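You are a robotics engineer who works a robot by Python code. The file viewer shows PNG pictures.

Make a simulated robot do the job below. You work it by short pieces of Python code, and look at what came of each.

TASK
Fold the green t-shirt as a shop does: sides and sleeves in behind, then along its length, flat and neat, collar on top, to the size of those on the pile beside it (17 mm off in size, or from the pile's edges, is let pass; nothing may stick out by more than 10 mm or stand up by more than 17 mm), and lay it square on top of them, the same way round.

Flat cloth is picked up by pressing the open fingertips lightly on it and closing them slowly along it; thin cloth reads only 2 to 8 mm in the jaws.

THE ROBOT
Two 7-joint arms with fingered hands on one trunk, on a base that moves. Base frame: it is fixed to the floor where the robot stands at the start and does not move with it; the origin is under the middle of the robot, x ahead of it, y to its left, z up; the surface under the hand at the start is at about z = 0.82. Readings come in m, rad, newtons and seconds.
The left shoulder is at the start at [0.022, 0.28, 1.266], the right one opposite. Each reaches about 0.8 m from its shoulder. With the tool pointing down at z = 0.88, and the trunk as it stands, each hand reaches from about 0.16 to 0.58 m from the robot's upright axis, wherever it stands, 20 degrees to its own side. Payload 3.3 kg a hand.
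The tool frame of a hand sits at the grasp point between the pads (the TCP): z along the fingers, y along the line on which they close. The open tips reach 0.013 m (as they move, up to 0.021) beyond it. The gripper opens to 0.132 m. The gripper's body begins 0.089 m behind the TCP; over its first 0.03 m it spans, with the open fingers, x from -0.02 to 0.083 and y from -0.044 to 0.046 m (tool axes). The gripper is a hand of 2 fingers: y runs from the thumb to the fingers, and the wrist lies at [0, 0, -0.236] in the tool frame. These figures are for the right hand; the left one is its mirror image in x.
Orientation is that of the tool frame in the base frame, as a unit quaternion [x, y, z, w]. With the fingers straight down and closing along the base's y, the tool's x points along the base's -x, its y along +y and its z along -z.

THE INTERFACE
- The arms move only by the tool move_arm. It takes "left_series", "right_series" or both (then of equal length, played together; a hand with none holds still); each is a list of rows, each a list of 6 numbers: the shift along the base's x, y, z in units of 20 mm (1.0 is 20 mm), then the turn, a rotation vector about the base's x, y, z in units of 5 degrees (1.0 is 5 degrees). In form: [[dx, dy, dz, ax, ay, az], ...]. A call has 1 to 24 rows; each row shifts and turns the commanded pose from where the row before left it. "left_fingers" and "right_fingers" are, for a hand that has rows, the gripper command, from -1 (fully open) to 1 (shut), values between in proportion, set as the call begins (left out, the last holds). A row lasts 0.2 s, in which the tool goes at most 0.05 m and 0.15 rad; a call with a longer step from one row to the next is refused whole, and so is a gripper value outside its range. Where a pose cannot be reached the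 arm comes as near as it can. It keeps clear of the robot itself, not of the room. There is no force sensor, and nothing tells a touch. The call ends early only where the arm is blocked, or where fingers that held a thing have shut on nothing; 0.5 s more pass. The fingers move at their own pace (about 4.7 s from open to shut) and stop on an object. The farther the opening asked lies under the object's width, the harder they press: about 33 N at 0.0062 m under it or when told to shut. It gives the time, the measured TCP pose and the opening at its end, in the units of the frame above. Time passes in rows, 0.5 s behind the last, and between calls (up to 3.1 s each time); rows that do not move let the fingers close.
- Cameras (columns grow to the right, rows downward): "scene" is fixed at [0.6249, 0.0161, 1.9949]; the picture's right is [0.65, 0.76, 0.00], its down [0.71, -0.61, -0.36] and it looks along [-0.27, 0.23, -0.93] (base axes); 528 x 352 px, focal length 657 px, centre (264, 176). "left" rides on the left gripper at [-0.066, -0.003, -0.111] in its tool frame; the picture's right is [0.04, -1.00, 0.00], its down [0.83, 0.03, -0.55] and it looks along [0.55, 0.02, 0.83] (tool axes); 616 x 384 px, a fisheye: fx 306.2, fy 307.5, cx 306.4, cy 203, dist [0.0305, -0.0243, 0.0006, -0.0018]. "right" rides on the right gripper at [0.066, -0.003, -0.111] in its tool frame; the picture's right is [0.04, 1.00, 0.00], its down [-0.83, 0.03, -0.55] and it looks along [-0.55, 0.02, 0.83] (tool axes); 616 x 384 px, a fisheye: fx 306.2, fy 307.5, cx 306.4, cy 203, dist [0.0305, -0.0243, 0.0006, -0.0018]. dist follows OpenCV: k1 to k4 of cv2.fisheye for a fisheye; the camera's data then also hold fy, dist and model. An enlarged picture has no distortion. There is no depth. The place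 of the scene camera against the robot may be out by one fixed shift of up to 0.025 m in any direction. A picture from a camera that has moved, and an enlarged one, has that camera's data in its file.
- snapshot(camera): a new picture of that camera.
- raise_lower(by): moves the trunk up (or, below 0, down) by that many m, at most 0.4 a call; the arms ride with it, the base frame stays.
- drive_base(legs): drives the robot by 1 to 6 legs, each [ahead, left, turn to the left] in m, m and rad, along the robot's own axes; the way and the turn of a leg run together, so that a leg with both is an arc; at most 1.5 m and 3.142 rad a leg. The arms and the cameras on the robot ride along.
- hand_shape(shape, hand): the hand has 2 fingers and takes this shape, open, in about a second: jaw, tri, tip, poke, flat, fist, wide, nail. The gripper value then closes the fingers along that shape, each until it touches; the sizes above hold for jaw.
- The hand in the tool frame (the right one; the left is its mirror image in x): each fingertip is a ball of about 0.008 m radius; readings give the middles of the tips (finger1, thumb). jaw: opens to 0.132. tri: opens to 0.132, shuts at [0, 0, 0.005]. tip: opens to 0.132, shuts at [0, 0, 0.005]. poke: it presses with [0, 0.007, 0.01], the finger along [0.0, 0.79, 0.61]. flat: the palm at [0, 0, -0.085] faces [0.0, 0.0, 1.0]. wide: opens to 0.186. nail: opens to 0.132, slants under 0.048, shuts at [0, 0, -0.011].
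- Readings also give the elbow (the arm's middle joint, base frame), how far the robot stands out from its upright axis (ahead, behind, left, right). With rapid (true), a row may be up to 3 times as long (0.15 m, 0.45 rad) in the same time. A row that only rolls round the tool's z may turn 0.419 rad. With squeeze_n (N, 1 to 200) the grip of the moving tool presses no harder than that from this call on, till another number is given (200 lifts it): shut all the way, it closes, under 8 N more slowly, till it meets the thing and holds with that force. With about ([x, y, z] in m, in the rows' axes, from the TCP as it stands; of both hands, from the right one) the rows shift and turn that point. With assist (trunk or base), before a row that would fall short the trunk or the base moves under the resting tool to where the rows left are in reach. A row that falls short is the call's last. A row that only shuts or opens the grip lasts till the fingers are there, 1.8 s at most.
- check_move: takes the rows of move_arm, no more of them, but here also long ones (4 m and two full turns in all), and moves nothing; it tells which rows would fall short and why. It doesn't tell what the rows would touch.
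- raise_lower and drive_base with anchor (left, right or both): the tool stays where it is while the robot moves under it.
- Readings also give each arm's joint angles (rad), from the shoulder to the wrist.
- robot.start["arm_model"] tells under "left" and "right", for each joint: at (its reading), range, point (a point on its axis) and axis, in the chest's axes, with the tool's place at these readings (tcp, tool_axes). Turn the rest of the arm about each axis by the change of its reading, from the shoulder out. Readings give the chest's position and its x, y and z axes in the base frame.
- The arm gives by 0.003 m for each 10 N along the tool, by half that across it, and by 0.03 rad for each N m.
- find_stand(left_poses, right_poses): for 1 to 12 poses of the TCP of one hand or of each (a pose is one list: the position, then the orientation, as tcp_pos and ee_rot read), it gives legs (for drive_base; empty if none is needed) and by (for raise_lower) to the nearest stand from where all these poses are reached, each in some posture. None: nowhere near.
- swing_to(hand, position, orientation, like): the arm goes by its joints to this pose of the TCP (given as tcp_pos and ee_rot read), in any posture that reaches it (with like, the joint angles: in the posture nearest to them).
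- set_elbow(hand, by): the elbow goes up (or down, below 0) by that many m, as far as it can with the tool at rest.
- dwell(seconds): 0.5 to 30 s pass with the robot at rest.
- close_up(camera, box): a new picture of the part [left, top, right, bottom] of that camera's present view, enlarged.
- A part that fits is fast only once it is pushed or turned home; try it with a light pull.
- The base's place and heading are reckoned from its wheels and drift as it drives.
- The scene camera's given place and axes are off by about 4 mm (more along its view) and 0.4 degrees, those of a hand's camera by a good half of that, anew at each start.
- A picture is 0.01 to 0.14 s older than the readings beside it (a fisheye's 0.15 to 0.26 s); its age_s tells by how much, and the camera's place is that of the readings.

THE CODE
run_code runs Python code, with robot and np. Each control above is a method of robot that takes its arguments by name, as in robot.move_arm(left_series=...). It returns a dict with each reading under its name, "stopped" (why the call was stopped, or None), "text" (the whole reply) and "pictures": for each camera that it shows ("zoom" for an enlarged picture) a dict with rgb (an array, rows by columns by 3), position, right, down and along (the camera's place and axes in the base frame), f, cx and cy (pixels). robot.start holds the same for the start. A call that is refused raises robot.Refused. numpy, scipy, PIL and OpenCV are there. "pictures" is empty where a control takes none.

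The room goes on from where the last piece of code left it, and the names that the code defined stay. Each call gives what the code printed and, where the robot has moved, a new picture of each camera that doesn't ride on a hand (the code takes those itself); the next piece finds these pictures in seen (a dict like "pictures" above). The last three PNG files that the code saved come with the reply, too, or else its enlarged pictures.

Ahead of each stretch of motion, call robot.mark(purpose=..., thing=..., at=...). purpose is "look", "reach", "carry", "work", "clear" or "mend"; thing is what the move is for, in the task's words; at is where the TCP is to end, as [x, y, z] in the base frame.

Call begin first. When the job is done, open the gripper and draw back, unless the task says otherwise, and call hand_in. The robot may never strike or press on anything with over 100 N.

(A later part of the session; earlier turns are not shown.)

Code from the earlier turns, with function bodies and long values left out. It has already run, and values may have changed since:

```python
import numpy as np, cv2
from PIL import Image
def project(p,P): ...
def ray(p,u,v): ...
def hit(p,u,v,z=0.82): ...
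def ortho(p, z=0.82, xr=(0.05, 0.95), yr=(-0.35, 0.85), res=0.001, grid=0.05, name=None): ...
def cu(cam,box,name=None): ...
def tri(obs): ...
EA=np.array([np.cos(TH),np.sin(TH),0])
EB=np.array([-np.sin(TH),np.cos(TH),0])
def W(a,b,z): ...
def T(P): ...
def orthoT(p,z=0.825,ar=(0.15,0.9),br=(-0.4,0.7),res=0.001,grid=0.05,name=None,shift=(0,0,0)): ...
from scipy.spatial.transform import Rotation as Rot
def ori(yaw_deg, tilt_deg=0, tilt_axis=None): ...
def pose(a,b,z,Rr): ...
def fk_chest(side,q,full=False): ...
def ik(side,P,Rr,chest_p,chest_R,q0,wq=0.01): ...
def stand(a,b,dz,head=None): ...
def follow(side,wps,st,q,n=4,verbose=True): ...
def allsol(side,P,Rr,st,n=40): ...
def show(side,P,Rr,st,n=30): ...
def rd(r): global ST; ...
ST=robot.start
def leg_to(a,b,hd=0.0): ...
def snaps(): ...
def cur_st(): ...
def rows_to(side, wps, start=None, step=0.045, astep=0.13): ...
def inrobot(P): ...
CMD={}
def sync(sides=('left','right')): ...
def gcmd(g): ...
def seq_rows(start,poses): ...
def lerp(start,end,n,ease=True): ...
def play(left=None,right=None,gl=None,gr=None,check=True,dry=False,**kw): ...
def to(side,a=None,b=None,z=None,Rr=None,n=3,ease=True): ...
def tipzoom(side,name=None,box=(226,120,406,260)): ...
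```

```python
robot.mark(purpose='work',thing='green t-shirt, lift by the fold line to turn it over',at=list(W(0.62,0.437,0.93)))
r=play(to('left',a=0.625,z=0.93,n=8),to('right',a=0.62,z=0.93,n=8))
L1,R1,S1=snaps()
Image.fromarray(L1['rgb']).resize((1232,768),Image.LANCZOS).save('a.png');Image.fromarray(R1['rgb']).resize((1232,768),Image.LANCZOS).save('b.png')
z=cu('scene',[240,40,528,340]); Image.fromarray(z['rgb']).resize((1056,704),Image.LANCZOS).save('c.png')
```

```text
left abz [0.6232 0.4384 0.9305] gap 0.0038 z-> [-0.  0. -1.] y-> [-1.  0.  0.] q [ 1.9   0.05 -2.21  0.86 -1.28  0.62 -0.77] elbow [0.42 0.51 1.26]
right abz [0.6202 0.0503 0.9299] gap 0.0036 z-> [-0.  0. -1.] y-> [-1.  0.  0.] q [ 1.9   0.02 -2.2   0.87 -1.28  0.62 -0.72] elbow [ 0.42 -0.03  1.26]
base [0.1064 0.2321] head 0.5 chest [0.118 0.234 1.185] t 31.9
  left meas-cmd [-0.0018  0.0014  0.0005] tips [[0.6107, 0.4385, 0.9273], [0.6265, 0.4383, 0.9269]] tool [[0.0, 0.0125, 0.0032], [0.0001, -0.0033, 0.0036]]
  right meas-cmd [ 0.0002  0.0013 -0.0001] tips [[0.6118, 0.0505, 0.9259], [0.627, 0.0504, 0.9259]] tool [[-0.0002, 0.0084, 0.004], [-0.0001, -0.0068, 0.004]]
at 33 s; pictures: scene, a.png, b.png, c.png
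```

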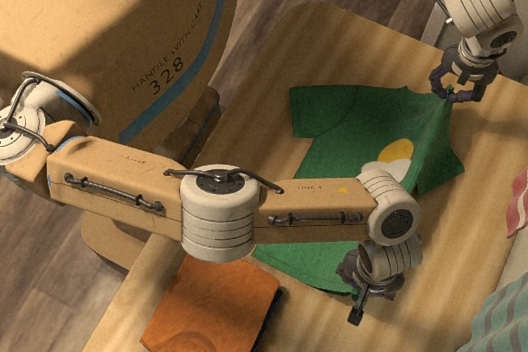

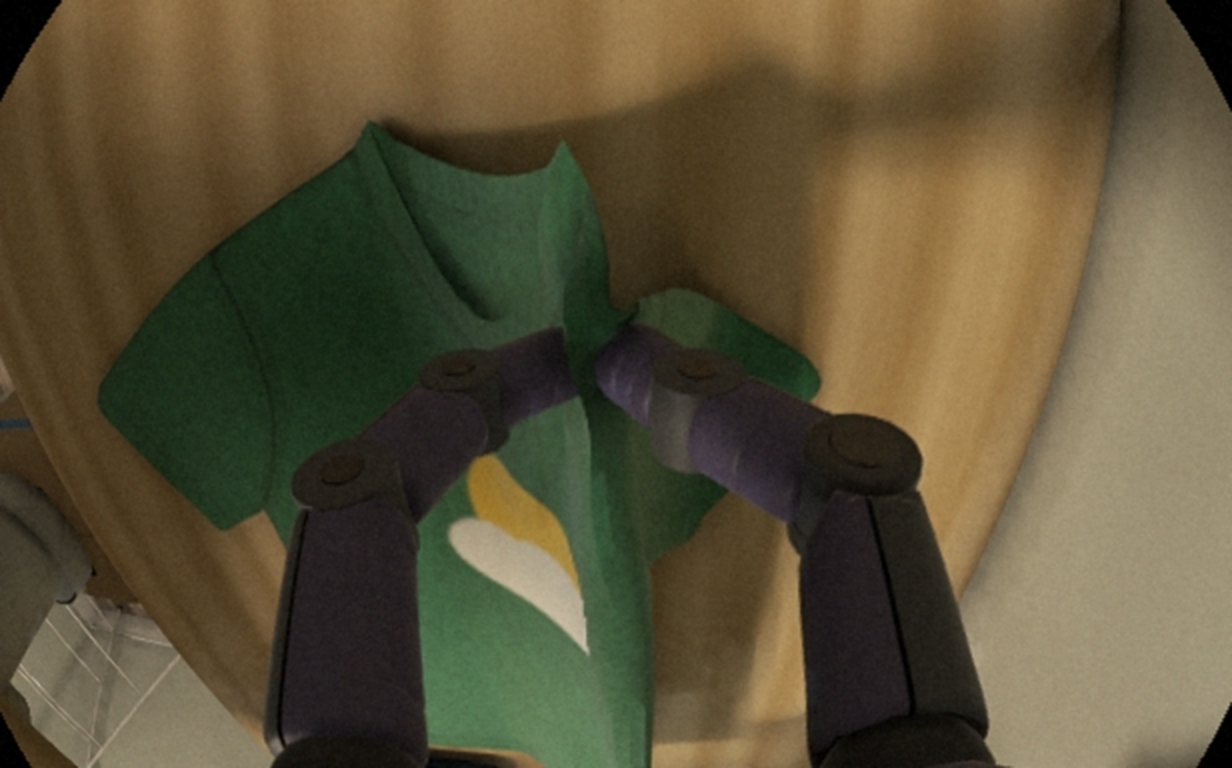

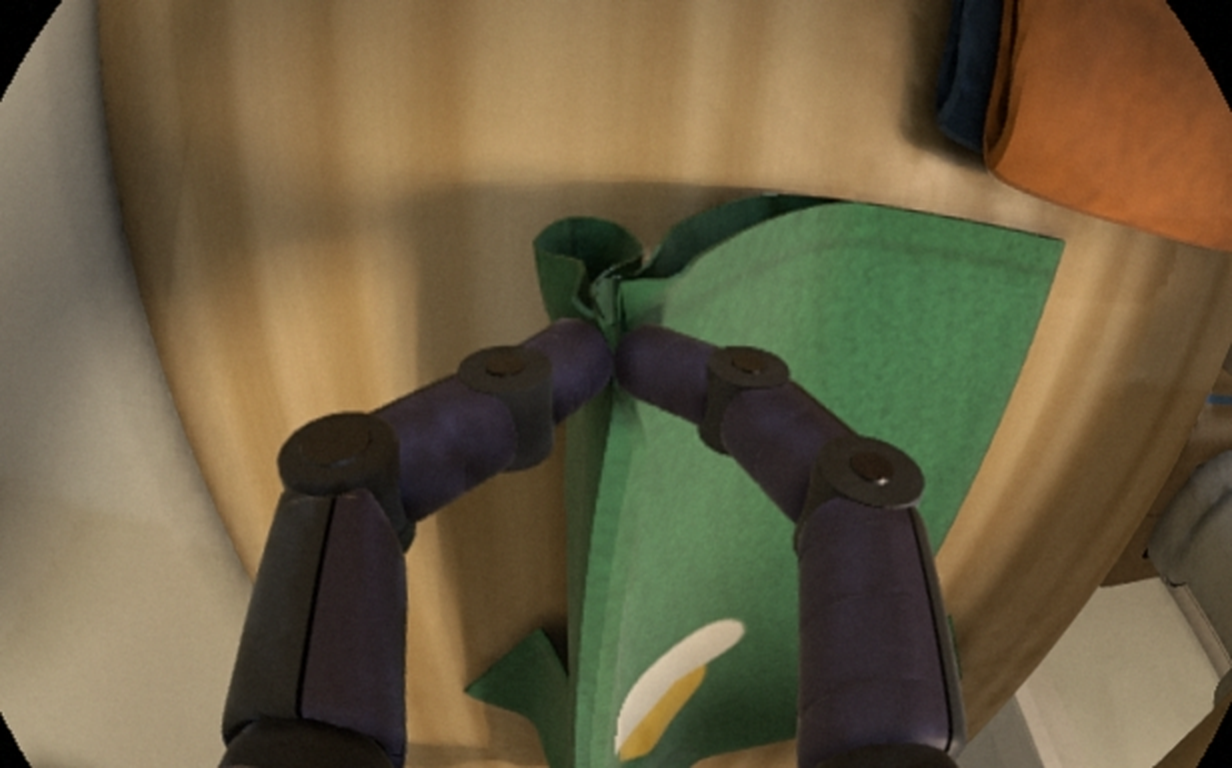

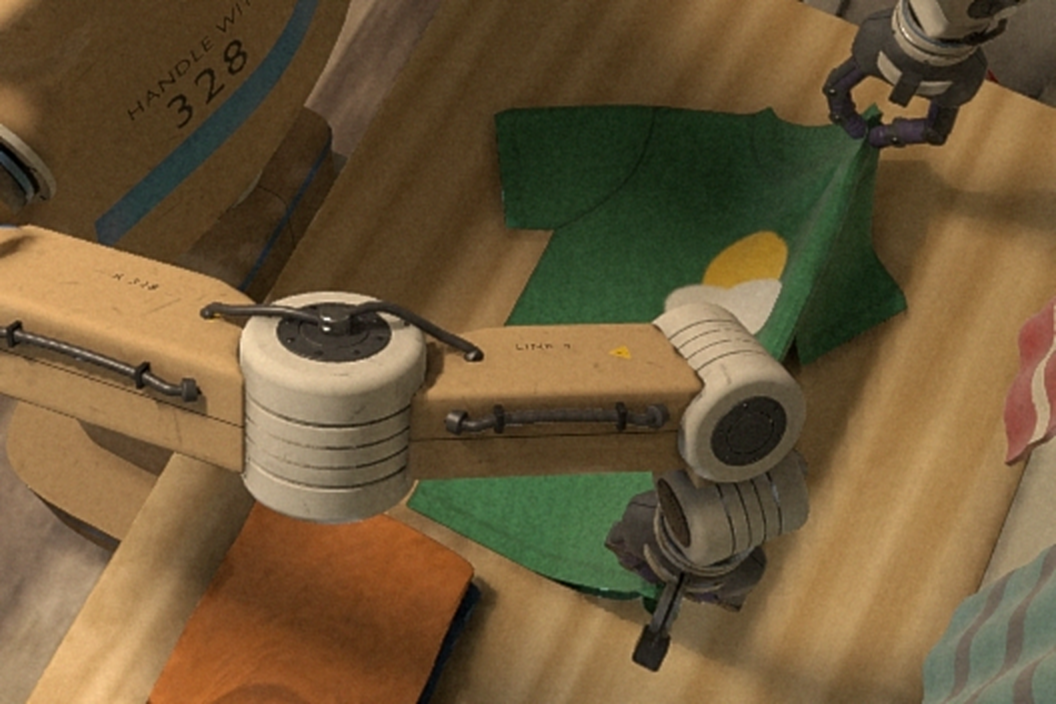

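```python
for up in(0.12,0.2):
    cp,cR=cur_st(); cp=cp+[0,0,up]
    for side,b in(('left',0.487),('right',0.099)):
        print(up,side)
        wps=[(CMD[side][0]+[0,0,up],CMD[side][1]),(W(0.68,b,1.19),ori(90,-30)),(W(0.5,b,1.02),ori(90,-25)),(W(0.36,b,0.87),ori(90,-20)),(W(0.315,b,0.84),ori(90,-20))]
        follow(side,wps,(cp,cR),np.array(ST[side+'_joint angles']),n=6)
```

```text
0.12 left
   left [0.625 0.437 1.05 ] [ 1.9   0.02 -2.29  0.82 -1.23  0.69 -0.76] err 0.0000 0.000 elbow [0.42 0.5  1.37]
   left [0.68  0.487 1.19 ] [ 2.21  0.43 -2.06  1.41 -1.13  0.15 -0.57] err 0.0000 0.000 elbow [0.37 0.61 1.45]
   left [0.5   0.487 1.02 ] [ 1.98  0.65 -2.11  2.3  -1.15 -0.4   0.  ] err 0.0000 0.000 elbow [0.37 0.67 1.39]
   left [0.36  0.487 0.87 ] [ 1.4   0.52 -2.26  2.38 -1.21 -1.02  0.27] err 0.0000 0.000 elbow [0.39 0.64 1.24]
   left [0.315 0.487 0.84 ] [ 1.27  0.3  -2.44  2.35 -1.33 -1.2   0.64] err 0.0001 0.001 elbow [0.39 0.58 1.19]
0.12 right
   right [0.62  0.049 1.05 ] [ 1.91 -0.   -2.26  0.86 -1.23  0.67 -0.69] err 0.0000 0.000 elbow [ 0.42 -0.03  1.38]
   right [0.68  0.099 1.19 ] [ 2.2   0.08 -2.06  1.25 -1.13  0.22 -0.37] err 0.0000 0.000 elbow [ 0.38 -0.05  1.46]
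   right [0.5   0.099 1.02 ] [ 2.02  0.13 -2.1   2.13 -1.12 -0.28  0.38] err 0.0000 0.000 elbow [ 0.41 -0.06  1.41]
   right [0.36  0.099 0.87 ] [ 1.52 -0.18 -2.33  2.2  -1.28 -0.72  0.87] err 0.0000 0.000 elbow [0.41 0.03 1.26]
   right [0.315 0.099 0.84 ] [ 1.35 -0.33 -2.43  2.17 -1.4  -0.81  1.11] err 0.0000 0.000 elbow [0.39 0.06 1.22]
0.2 left
   left [0.625 0.437 1.13 ] [ 1.9   0.02 -2.29  0.82 -1.23  0.69 -0.76] err 0.0000 0.000 elbow [0.42 0.5  1.45]
   left [0.68  0.487 1.19 ] [ 2.01  0.48 -2.    1.49 -1.08 -0.06 -0.56] err 0.0000 0.000 elbow [0.38 0.62 1.48]
   left [0.5   0.487 1.02 ] [ 1.64  0.67 -2.03  2.15 -1.1  -0.64 -0.18] err 0.0000 0.000 elbow [0.38 0.67 1.38]
   left [0.36  0.487 0.87 ] [ 0.94  0.79 -1.99  2.08 -0.57 -1.1  -0.76] err 0.0000 0.000 elbow [0.3  0.7  1.24]
   left [0.315 0.487 0.84 ] [ 0.63  0.85 -1.97  2.05  0.14 -1.16 -1.44] err 0.0000 0.000 elbow [0.24 0.71 1.21]
0.2 right
   right [0.62  0.049 1.13 ] [ 1.91 -0.   -2.26  0.86 -1.23  0.67 -0.69] err 0.0000 0.000 elbow [ 0.42 -0.03  1.46]
   right [0.68  0.099 1.19 ] [ 2.01  0.12 -2.02  1.32 -1.1  -0.   -0.34] err 0.0000 0.000 elbow [ 0.41 -0.06  1.49]
   right [0.5   0.099 1.02 ] [ 1.73  0.13 -2.12  2.   -1.15 -0.51  0.27] err 0.0000 0.000 elbow [ 0.43 -0.06  1.41]
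   right [0.36  0.099 0.87 ] [ 1.15  0.05 -2.21  1.88 -1.21 -0.96  0.35] err 0.0000 0.000 elbow [ 0.39 -0.04  1.24]
   right [0.315 0.099 0.84 ] [ 0.9   0.12 -2.1   1.82 -1.27 -1.16  0.25] err 0.0000 0.000 elbow [ 0.35 -0.06  1.19]
at 33 s; pictures: none, as the robot has not moved
```

```python
robot.mark(purpose='work',thing='green t-shirt, lift by the fold line to turn it over',at=list(W(0.68,0.487,1.185)))
r=rd(robot.raise_lower(by=0.15))
for s in CMD: CMD[s]=(CMD[s][0]+[0,0,0.15],CMD[s][1])
print([ (T(ST[s+'_tcp_pos'])-T(CMD[s][0])).round(4) for s in CMD])
if not r['stopped']:
    r=play(to('left',a=0.682,b=0.487,z=1.185,Rr=ori(90,-25),n=10),to('right',a=0.677,b=0.098,z=1.185,Rr=ori(90,-25),n=10))
def views(box=(200,0,528,340)):
    global L1,R1,S1
    L1,R1,S1=snaps()
    Image.fromarray(L1['rgb']).resize((1232,768),Image.LANCZOS).save('a.png');Image.fromarray(R1['rgb']).resize((1232,768),Image.LANCZOS).save('b.png')
    z=cu('scene',list(box)); Image.fromarray(z['rgb']).resize((1056,704),Image.LANCZOS).save('c.png')
views()
```

```text
left abz [0.624  0.4384 1.0804] gap 0.0038 z-> [-0.  0. -1.] y-> [-1.  0.  0.] q [ 1.87  0.02 -2.27  0.81 -1.25  0.68 -0.78] elbow [0.41 0.5  1.4 ]
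right abz [0.6209 0.0508 1.0794] gap 0.0036 z-> [-0.  0. -1.] y-> [-1.  0.  0.] q [ 1.87 -0.01 -2.25  0.82 -1.26  0.68 -0.73] elbow [ 0.41 -0.02  1.4 ]
base [0.1064 0.2321] head 0.5 chest [0.114 0.234 1.335] t 35.8
[array([-0.001 ,  0.0014,  0.0004]), array([ 0.0009,  0.0018, -0.0006])]
left abz [0.6808 0.4877 1.1853] gap 0.0036 z-> [ 0.42 -0.   -0.91] y-> [-0.91 -0.   -0.42] q [ 2.1   0.38 -2.05  1.28 -1.16  0.2  -0.64] elbow [0.37 0.6  1.46]
right abz [0.6764 0.0996 1.1844] gap 0.0038 z-> [ 0.42  0.   -0.91] y-> [-0.91 -0.   -0.42] q [ 2.07  0.07 -2.    1.15 -1.2   0.22 -0.46] elbow [ 0.39 -0.04  1.46]
base [0.1064 0.2321] head 0.5 chest [0.113 0.235 1.335] t 39.3
  left meas-cmd [-0.0012  0.0007  0.0003] tips [[0.6708, 0.4877, 1.1771], [0.6853, 0.4876, 1.1834]] tool [[0.0, 0.0125, 0.0032], [0.0001, -0.0033, 0.0036]]
  right meas-cmd [-0.0006  0.0016 -0.0006] tips [[0.6705, 0.0998, 1.1772], [0.6842, 0.0997, 1.1837]] tool [[-0.0002, 0.0084, 0.004], [-0.0001, -0.0068, 0.004]]
at 42 s; pictures: scene, a.png, b.png, c.png
```

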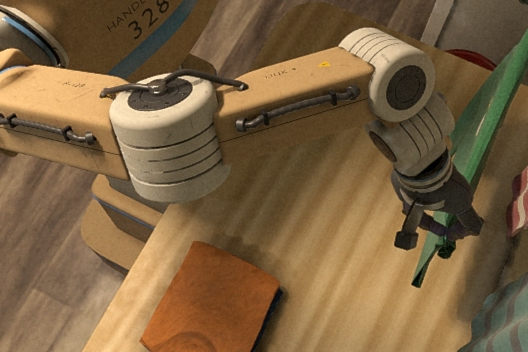

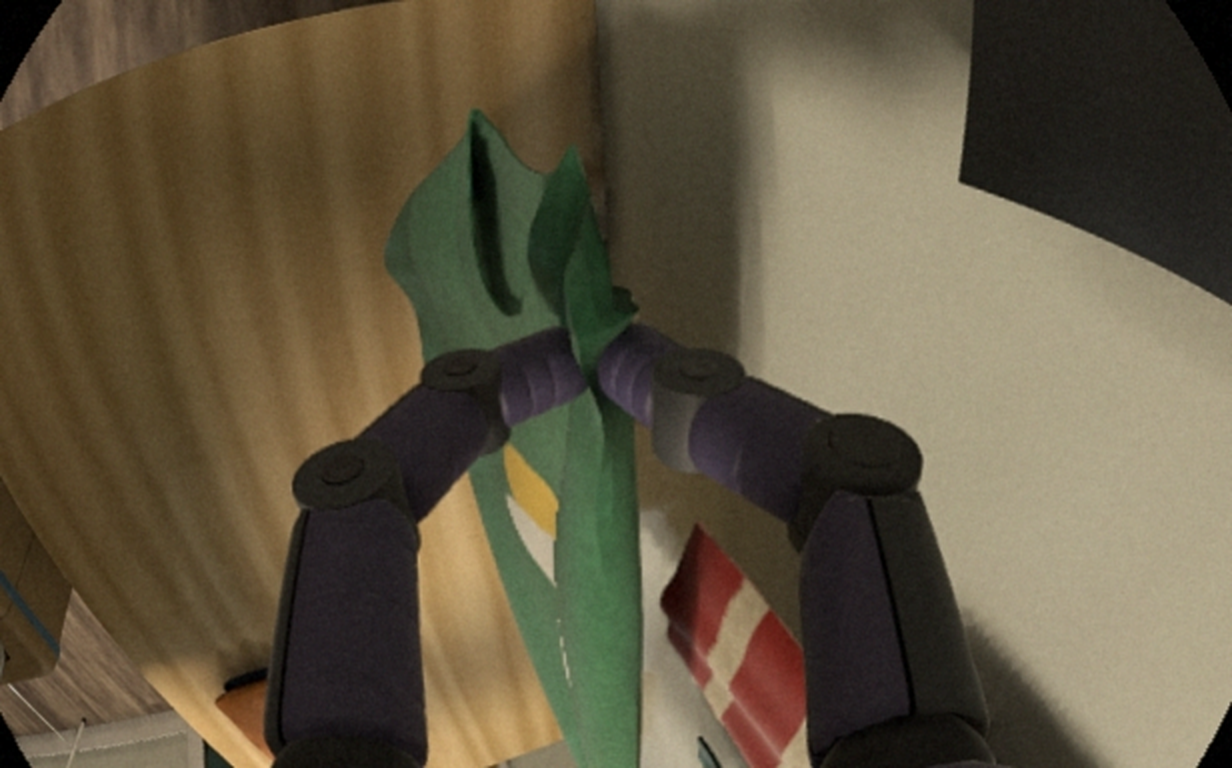

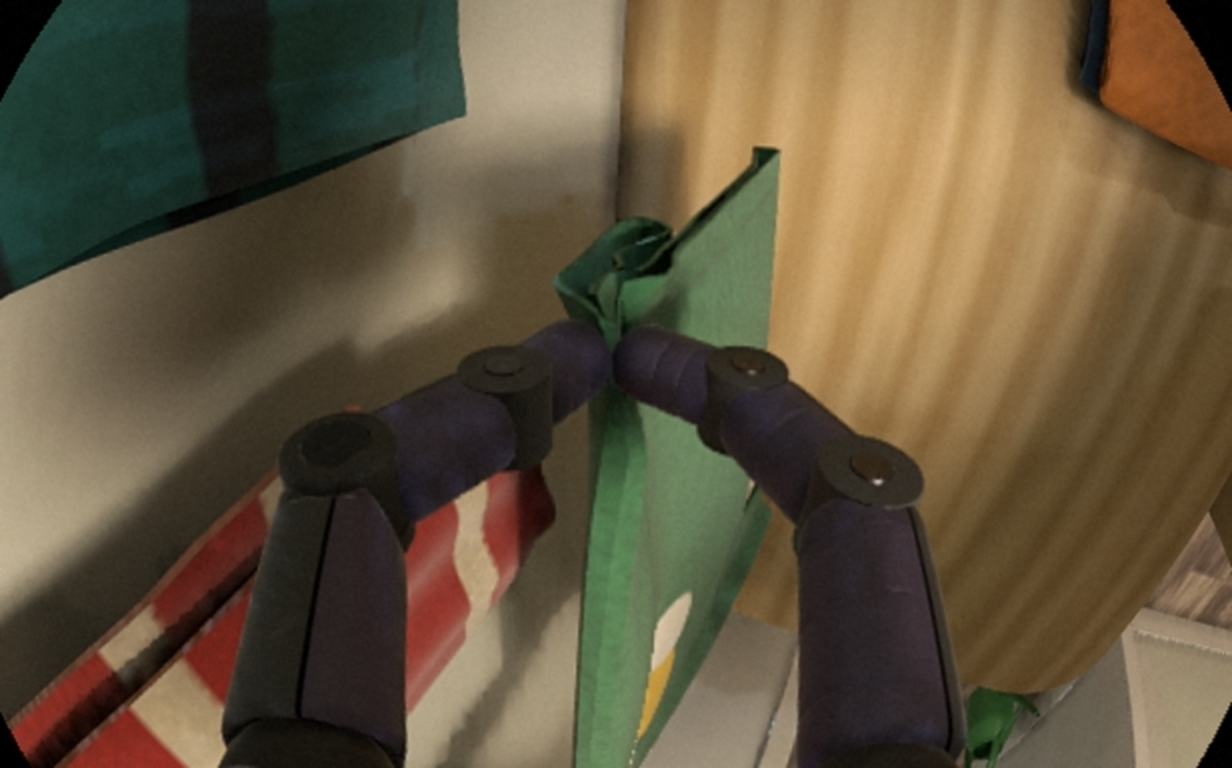

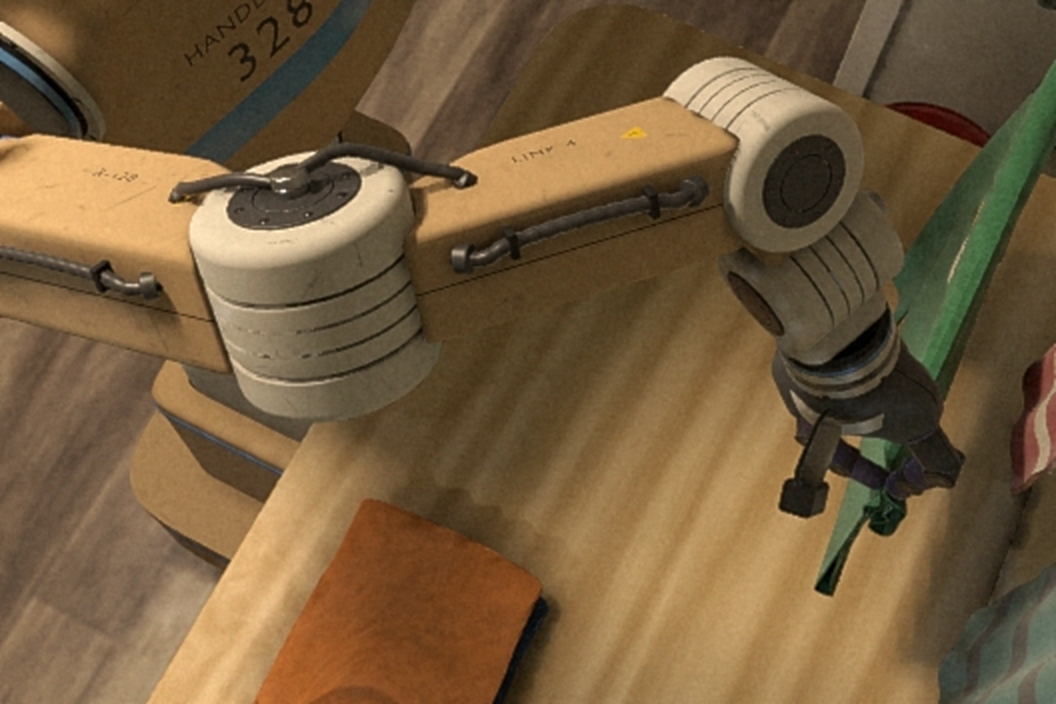

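```python
from scipy.interpolate import PchipInterpolator
def spline(side,wps,n,ease=True):
    # wps: list of (a,b,z,Rr) after the current commanded pose
    Ps=[CMD[side][0]]+[W(*w[:3]) for w in wps]; Rs=[CMD[side][1]]+[w[3] for w in wps]
    d=np.r_[0,np.cumsum([max(np.linalg.norm(Ps[i+1]-Ps[i]),1e-4) for i in range(len(wps))])]; d/=d[-1]
    f=PchipInterpolator(d,np.array([T(p) for p in Ps]))
    rv=np.array([(Rr*Rs[0].inv()).as_rotvec() for Rr in Rs]); g=PchipInterpolator(d,rv)
    out=[]
    for k in range(1,n+1):
        s=k/n
        if ease: s=0.5*s+0.5*(3*s*s-2*s**3)
        out.append((W(*f(s)),Rot.from_rotvec(g(s))*Rs[0]))
    return out
path=[(0.655,1.15),(0.57,1.07),(0.47,0.975),(0.39,0.90),(0.35,0.868)]
robot.mark(purpose='work',thing='green t-shirt, lay face down with one side folded in',at=list(W(0.325,0.487,0.845)))
pl=spline('left',[(a+0.004,0.487,z,ori(90,-25)) for a,z in path],24)
pr=spline('right',[(a,0.098,z,ori(90,-25)) for a,z in path],24)
r=play(pl,pr)
views()
```

```text
right hand would fall short: row 23, 24 (row 23: the arm would meet the robot's body; short by 0.01 m and 0.0 rad; another posture of the arm reaches the last pose; with assist the robot looks for a place from which the rows are in reach)
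left fingertips at the last pose, as now bent (base frame): [[0.132, 0.581, 0.859], [0.145, 0.586, 0.867]]
right fingertips at the last pose, as now bent (base frame): [[0.28, 0.222, 0.86], [0.294, 0.228, 0.867]]
at 46 s; pictures: scene, a.png, b.png, c.png
```

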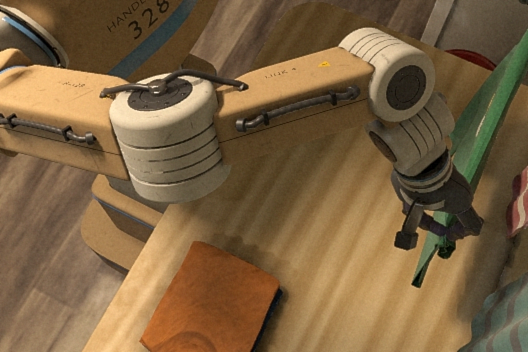

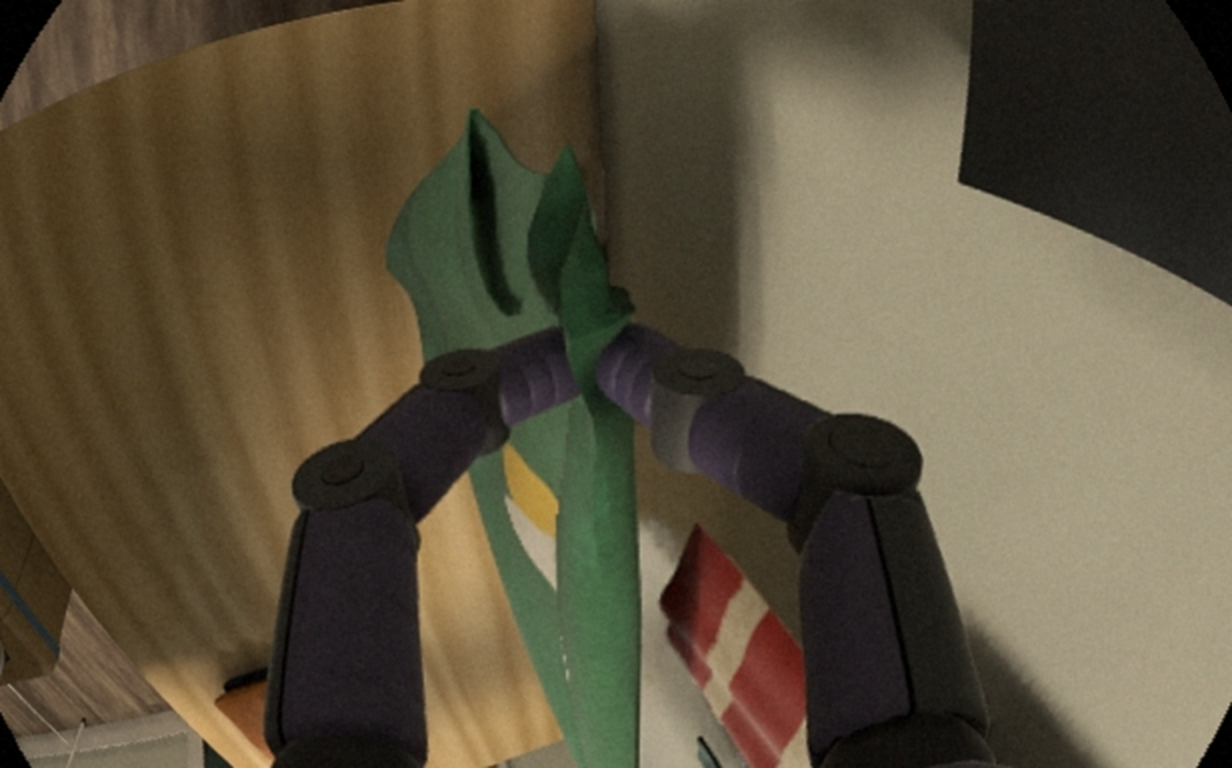

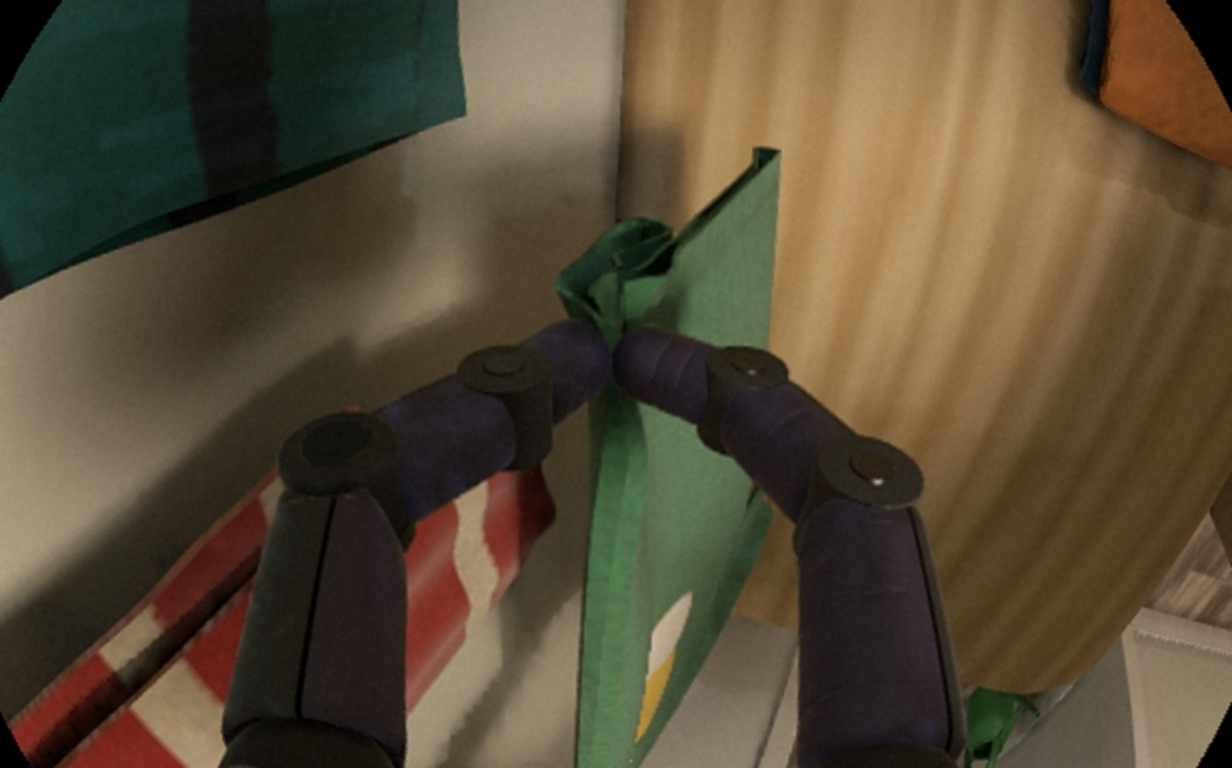

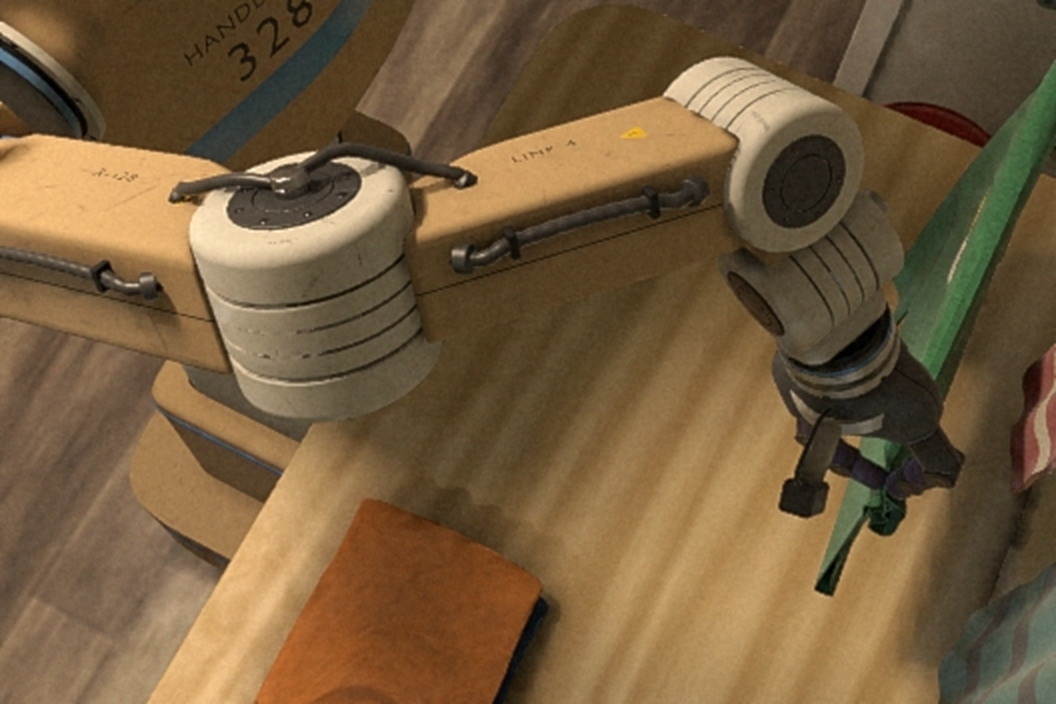

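```python
path=[(0.655,1.15,-25),(0.57,1.07,-22),(0.47,0.975,-17),(0.39,0.90,-13),(0.35,0.868,-10)]
ext=path+[(0.315,0.84,-10)]
play(spline('left',[(a+0.004,0.487,z,ori(90,t)) for a,z,t in ext],24),spline('right',[(a,0.098,z,ori(90,t)) for a,z,t in ext],24),dry=True)
pl=spline('left',[(a+0.004,0.487,z,ori(90,t)) for a,z,t in path],24)
pr=spline('right',[(a,0.098,z,ori(90,t)) for a,z,t in path],24)
r=play(pl,pr)
if r: views()
```

```text
every row is in reach
left fingertips at the last pose, as now bent (base frame): [[0.097, 0.567, 0.834], [0.112, 0.573, 0.837]]
right fingertips at the last pose, as now bent (base frame): [[0.246, 0.208, 0.834], [0.261, 0.214, 0.837]]
left abz [0.3523 0.4877 0.8681] gap 0.0034 z-> [ 0.17  0.   -0.99] y-> [-0.99 -0.   -0.17] q [ 1.33  0.62 -2.17  2.21 -1.03 -0.76 -0.09] elbow [0.36 0.66 1.26]
right abz [0.3482 0.0989 0.8684] gap 0.0038 z-> [ 0.17  0.   -0.98] y-> [-0.98 -0.   -0.17] q [ 1.39  0.06 -2.22  2.06 -1.14 -0.63  0.42] elbow [ 0.41 -0.04  1.26]
base [0.1064 0.2321] head 0.5 chest [0.111 0.235 1.336] t 52.9
  left meas-cmd [-0.0017  0.0007  0.0001] tips [[0.3398, 0.4874, 0.8613], [0.3545, 0.4878, 0.8654]] tool [[0.0003, 0.0135, 0.0046], [-0.0001, -0.0017, 0.003]]
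  right meas-cmd [-0.0018  0.0009  0.0004] tips [[0.3406, 0.0991, 0.863], [0.3556, 0.099, 0.8656]] tool [[-0.0002, 0.0084, 0.004], [-0.0001, -0.0068, 0.004]]
at 53 s; pictures: scene, a.png, b.png, c.png
```

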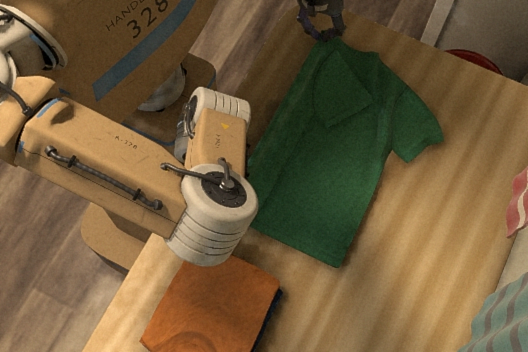

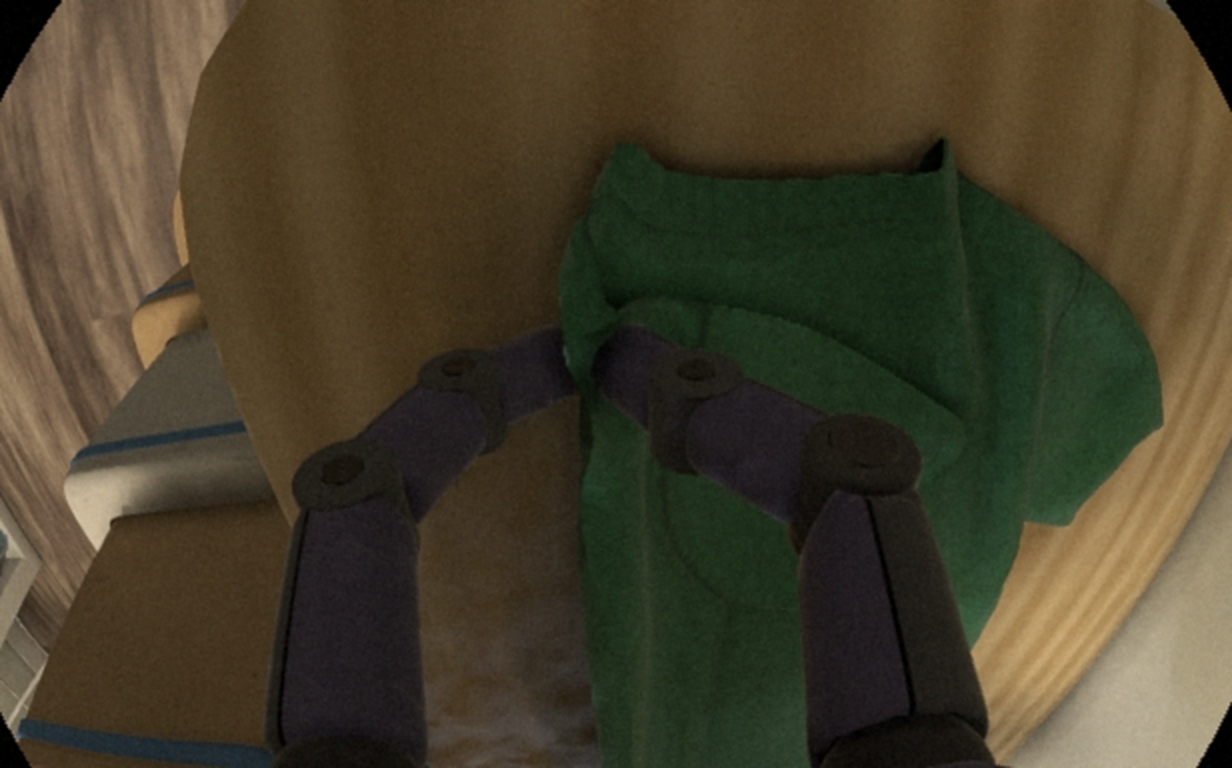

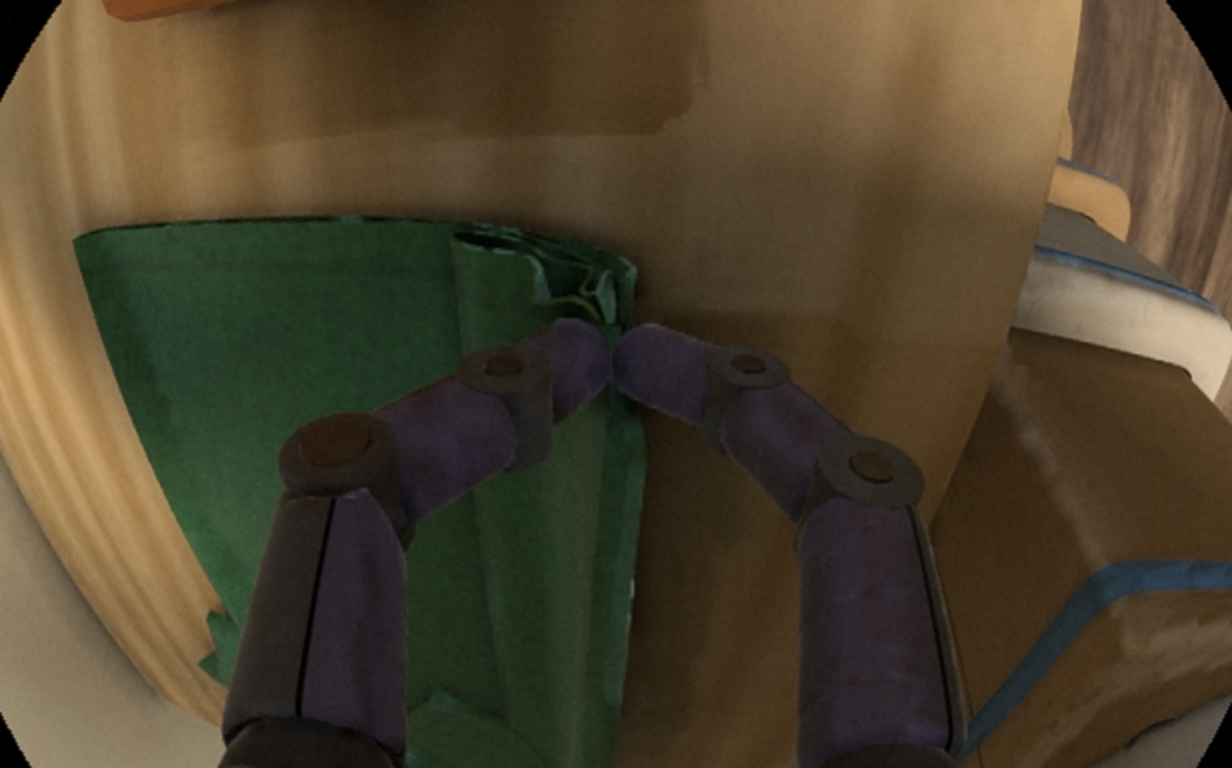

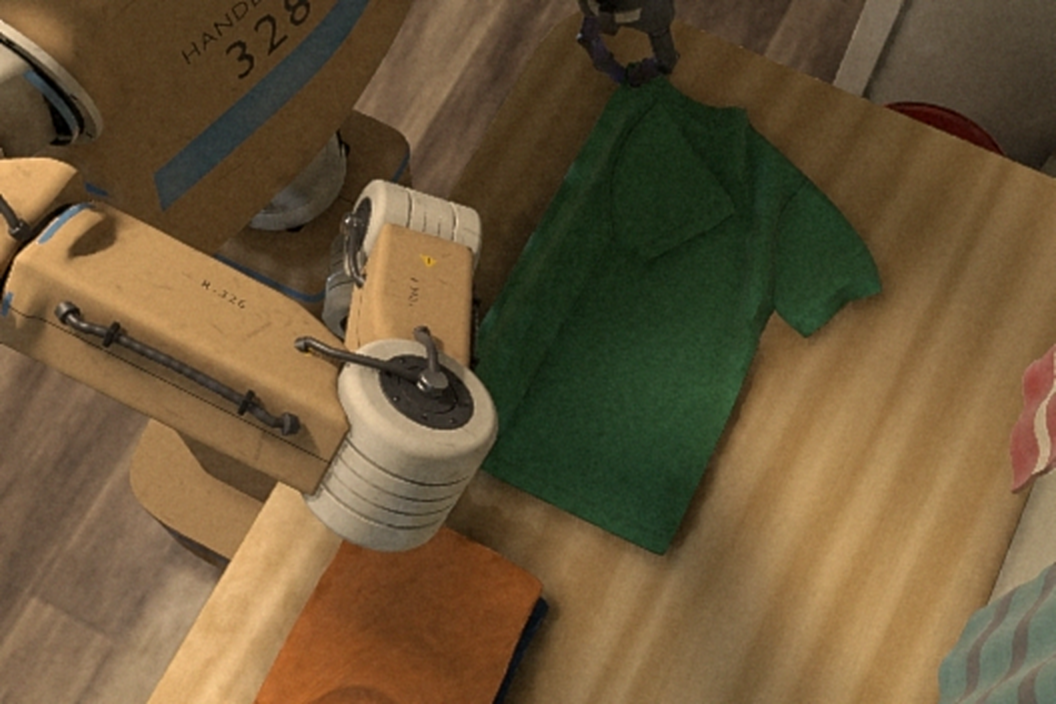

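```python
pl=spline('left',[(0.332,0.487,0.85,ori(90,-10)),(0.315,0.487,0.84,ori(90,-10))],6)
pr=spline('right',[(0.328,0.098,0.85,ori(90,-10)),(0.311,0.098,0.84,ori(90,-10))],6)
r=play(pl,pr)
SH=0.008*EA-0.004*EB   # scene-camera shift against the hand cameras
def oviews(z=0.826,ar=(0.24,0.74),br=(0.0,0.62),res=0.0006):
    global L1,R1,S1,ZS
    L1,R1,S1=snaps()
    orthoT(L1,z=z,ar=ar,br=br,res=res,grid=0.05,name='a.png'); orthoT(R1,z=z,ar=ar,br=br,res=res,grid=0.05,name='b.png')
    c=project(S1,np.array([W(a,b,z)+SH for a in ar for b in br])); lo=np.clip(c.min(0),0,[528,352]); hi=np.clip(c.max(0),0,[528,352])
    ZS=cu('scene',[int(lo[0]),int(lo[1]),int(hi[0]),int(hi[1])]); orthoT(ZS,z=z,ar=ar,br=br,res=res,grid=0.05,name='c.png',shift=SH)
oviews()
```

```text
left abz [0.3142 0.4875 0.8402] gap 0.0036 z-> [ 0.17 -0.   -0.99] y-> [-0.99 -0.   -0.17] q [ 1.15  0.64 -2.15  2.2  -0.99 -0.92 -0.15] elbow [0.35 0.67 1.22]
right abz [0.3088 0.0994 0.8404] gap 0.0038 z-> [ 0.17  0.   -0.98] y-> [-0.98 -0.   -0.17] q [ 1.27 -0.02 -2.3   2.05 -1.14 -0.74  0.51] elbow [ 0.4  -0.02  1.23]
base [0.1064 0.2321] head 0.5 chest [0.111 0.235 1.336] t 55.5
  left meas-cmd [-0.0008  0.0005  0.0002] tips [[0.3017, 0.4872, 0.8334], [0.3164, 0.4876, 0.8375]] tool [[0.0003, 0.0135, 0.0046], [-0.0001, -0.0017, 0.003]]
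  right meas-cmd [-0.0022  0.0014  0.0004] tips [[0.3012, 0.0995, 0.835], [0.3162, 0.0995, 0.8376]] tool [[-0.0002, 0.0084, 0.004], [-0.0001, -0.0068, 0.004]]
at 56 s; pictures: scene, a.png, b.png, c.png
```

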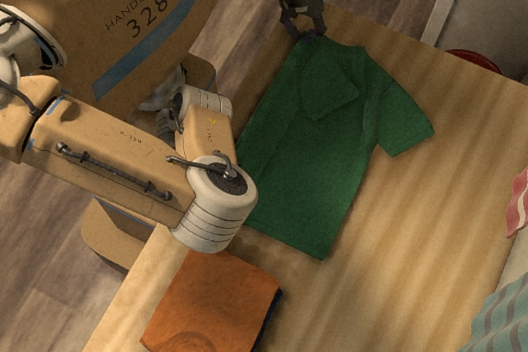

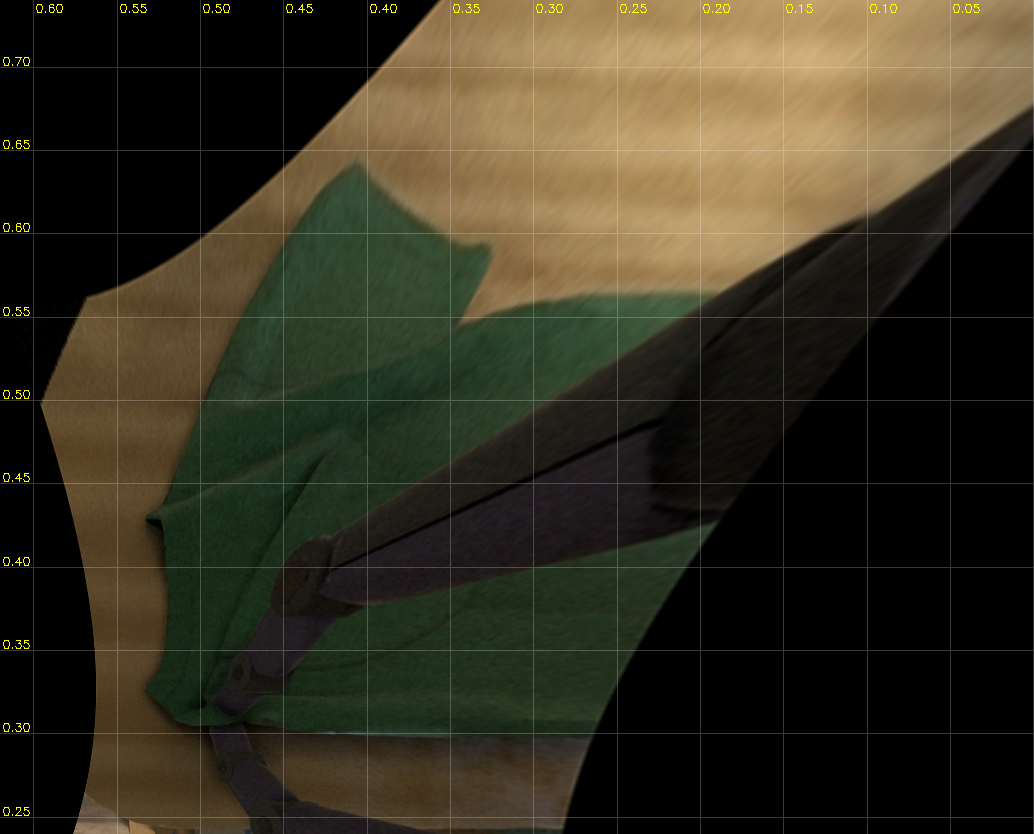

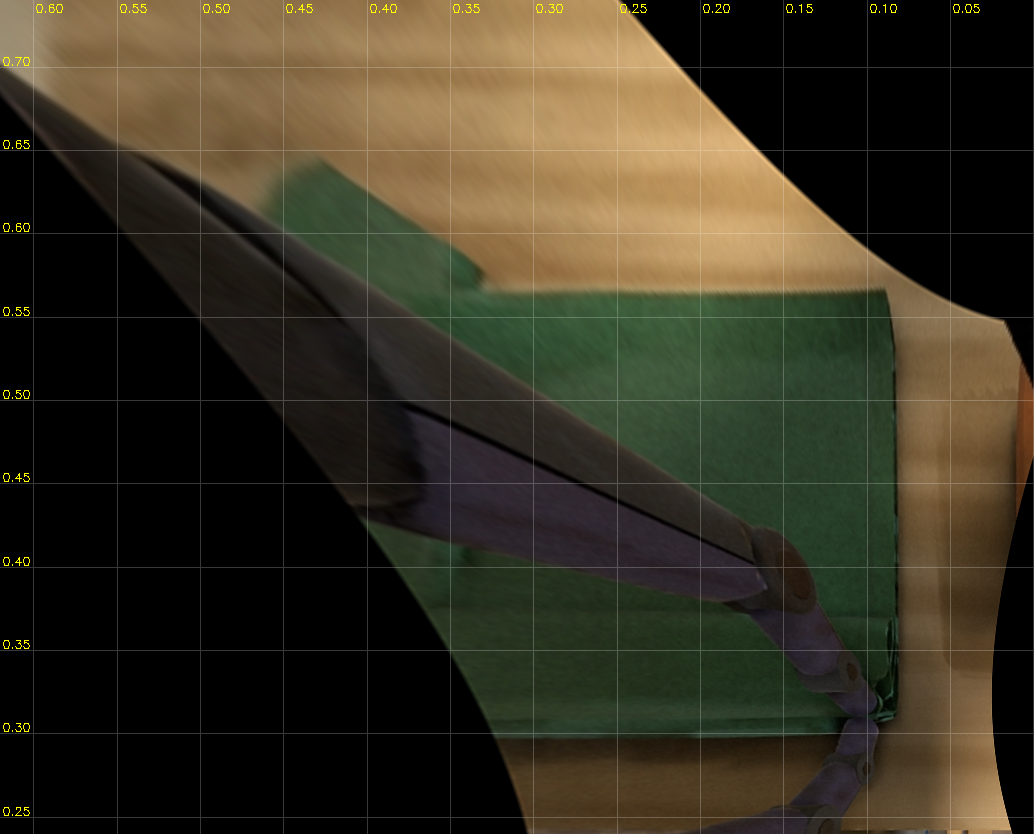

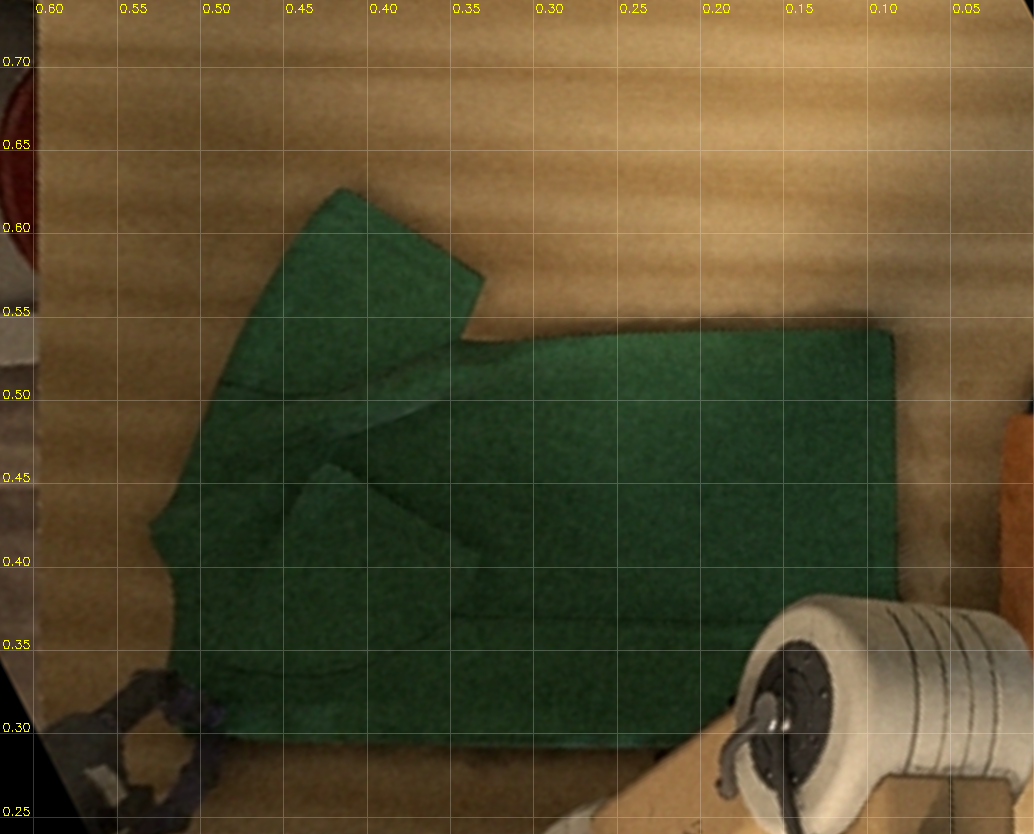

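```python
robot.mark(purpose='clear',thing='green t-shirt, first side fold',at=list(W(0.30,0.487,0.90)))
def rel(side,b):
    a0=T(CMD[side][0])[0]
    P=[(a0,0.84,-10),(a0-0.002,0.84,-10),(a0-0.005,0.841,-9),(a0-0.008,0.841,-8),(a0-0.011,0.842,-7),(a0-0.014,0.843,-6),(a0-0.018,0.845,-5),(a0-0.024,0.85,-3),(a0-0.028,0.86,-1),(a0-0.028,0.875,0),(a0-0.02,0.895,0),(a0-0.01,0.91,0)]
    return [(W(a,b,z),ori(90,t)) for a,z,t in P]
r=play(rel('left',0.487),rel('right',0.098),0.036,0.036)
if r: oviews()
```

```text
left abz [0.3042 0.4871 0.9109] gap 0.036 z-> [ 0.  0. -1.] y-> [-1. -0. -0.] q [ 1.4   0.62 -2.07  2.39 -1.24 -0.54  0.14] elbow [0.37 0.66 1.28]
right abz [0.2989 0.099  0.9101] gap 0.037 z-> [-0.  0. -1.] y-> [-1. -0.  0.] q [ 1.47  0.08 -2.11  2.23 -1.18 -0.41  0.53] elbow [ 0.42 -0.04  1.29]
base [0.1064 0.2321] head 0.5 chest [0.111 0.235 1.336] t 59.8
  left meas-cmd [-0.0008  0.0001  0.0009] tips [[0.2785, 0.4869, 0.9067], [0.3315, 0.4868, 0.9062]] tool [[0.0002, 0.0257, 0.0041], [0.0004, -0.0273, 0.0048]]
  right meas-cmd [-0.0021  0.001   0.0001] tips [[0.2708, 0.0992, 0.9046], [0.3262, 0.0983, 0.9046]] tool [[-0.0003, 0.0281, 0.0055], [0.0007, -0.0273, 0.0055]]
at 60 s; pictures: scene, a.png, b.png, c.png
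```

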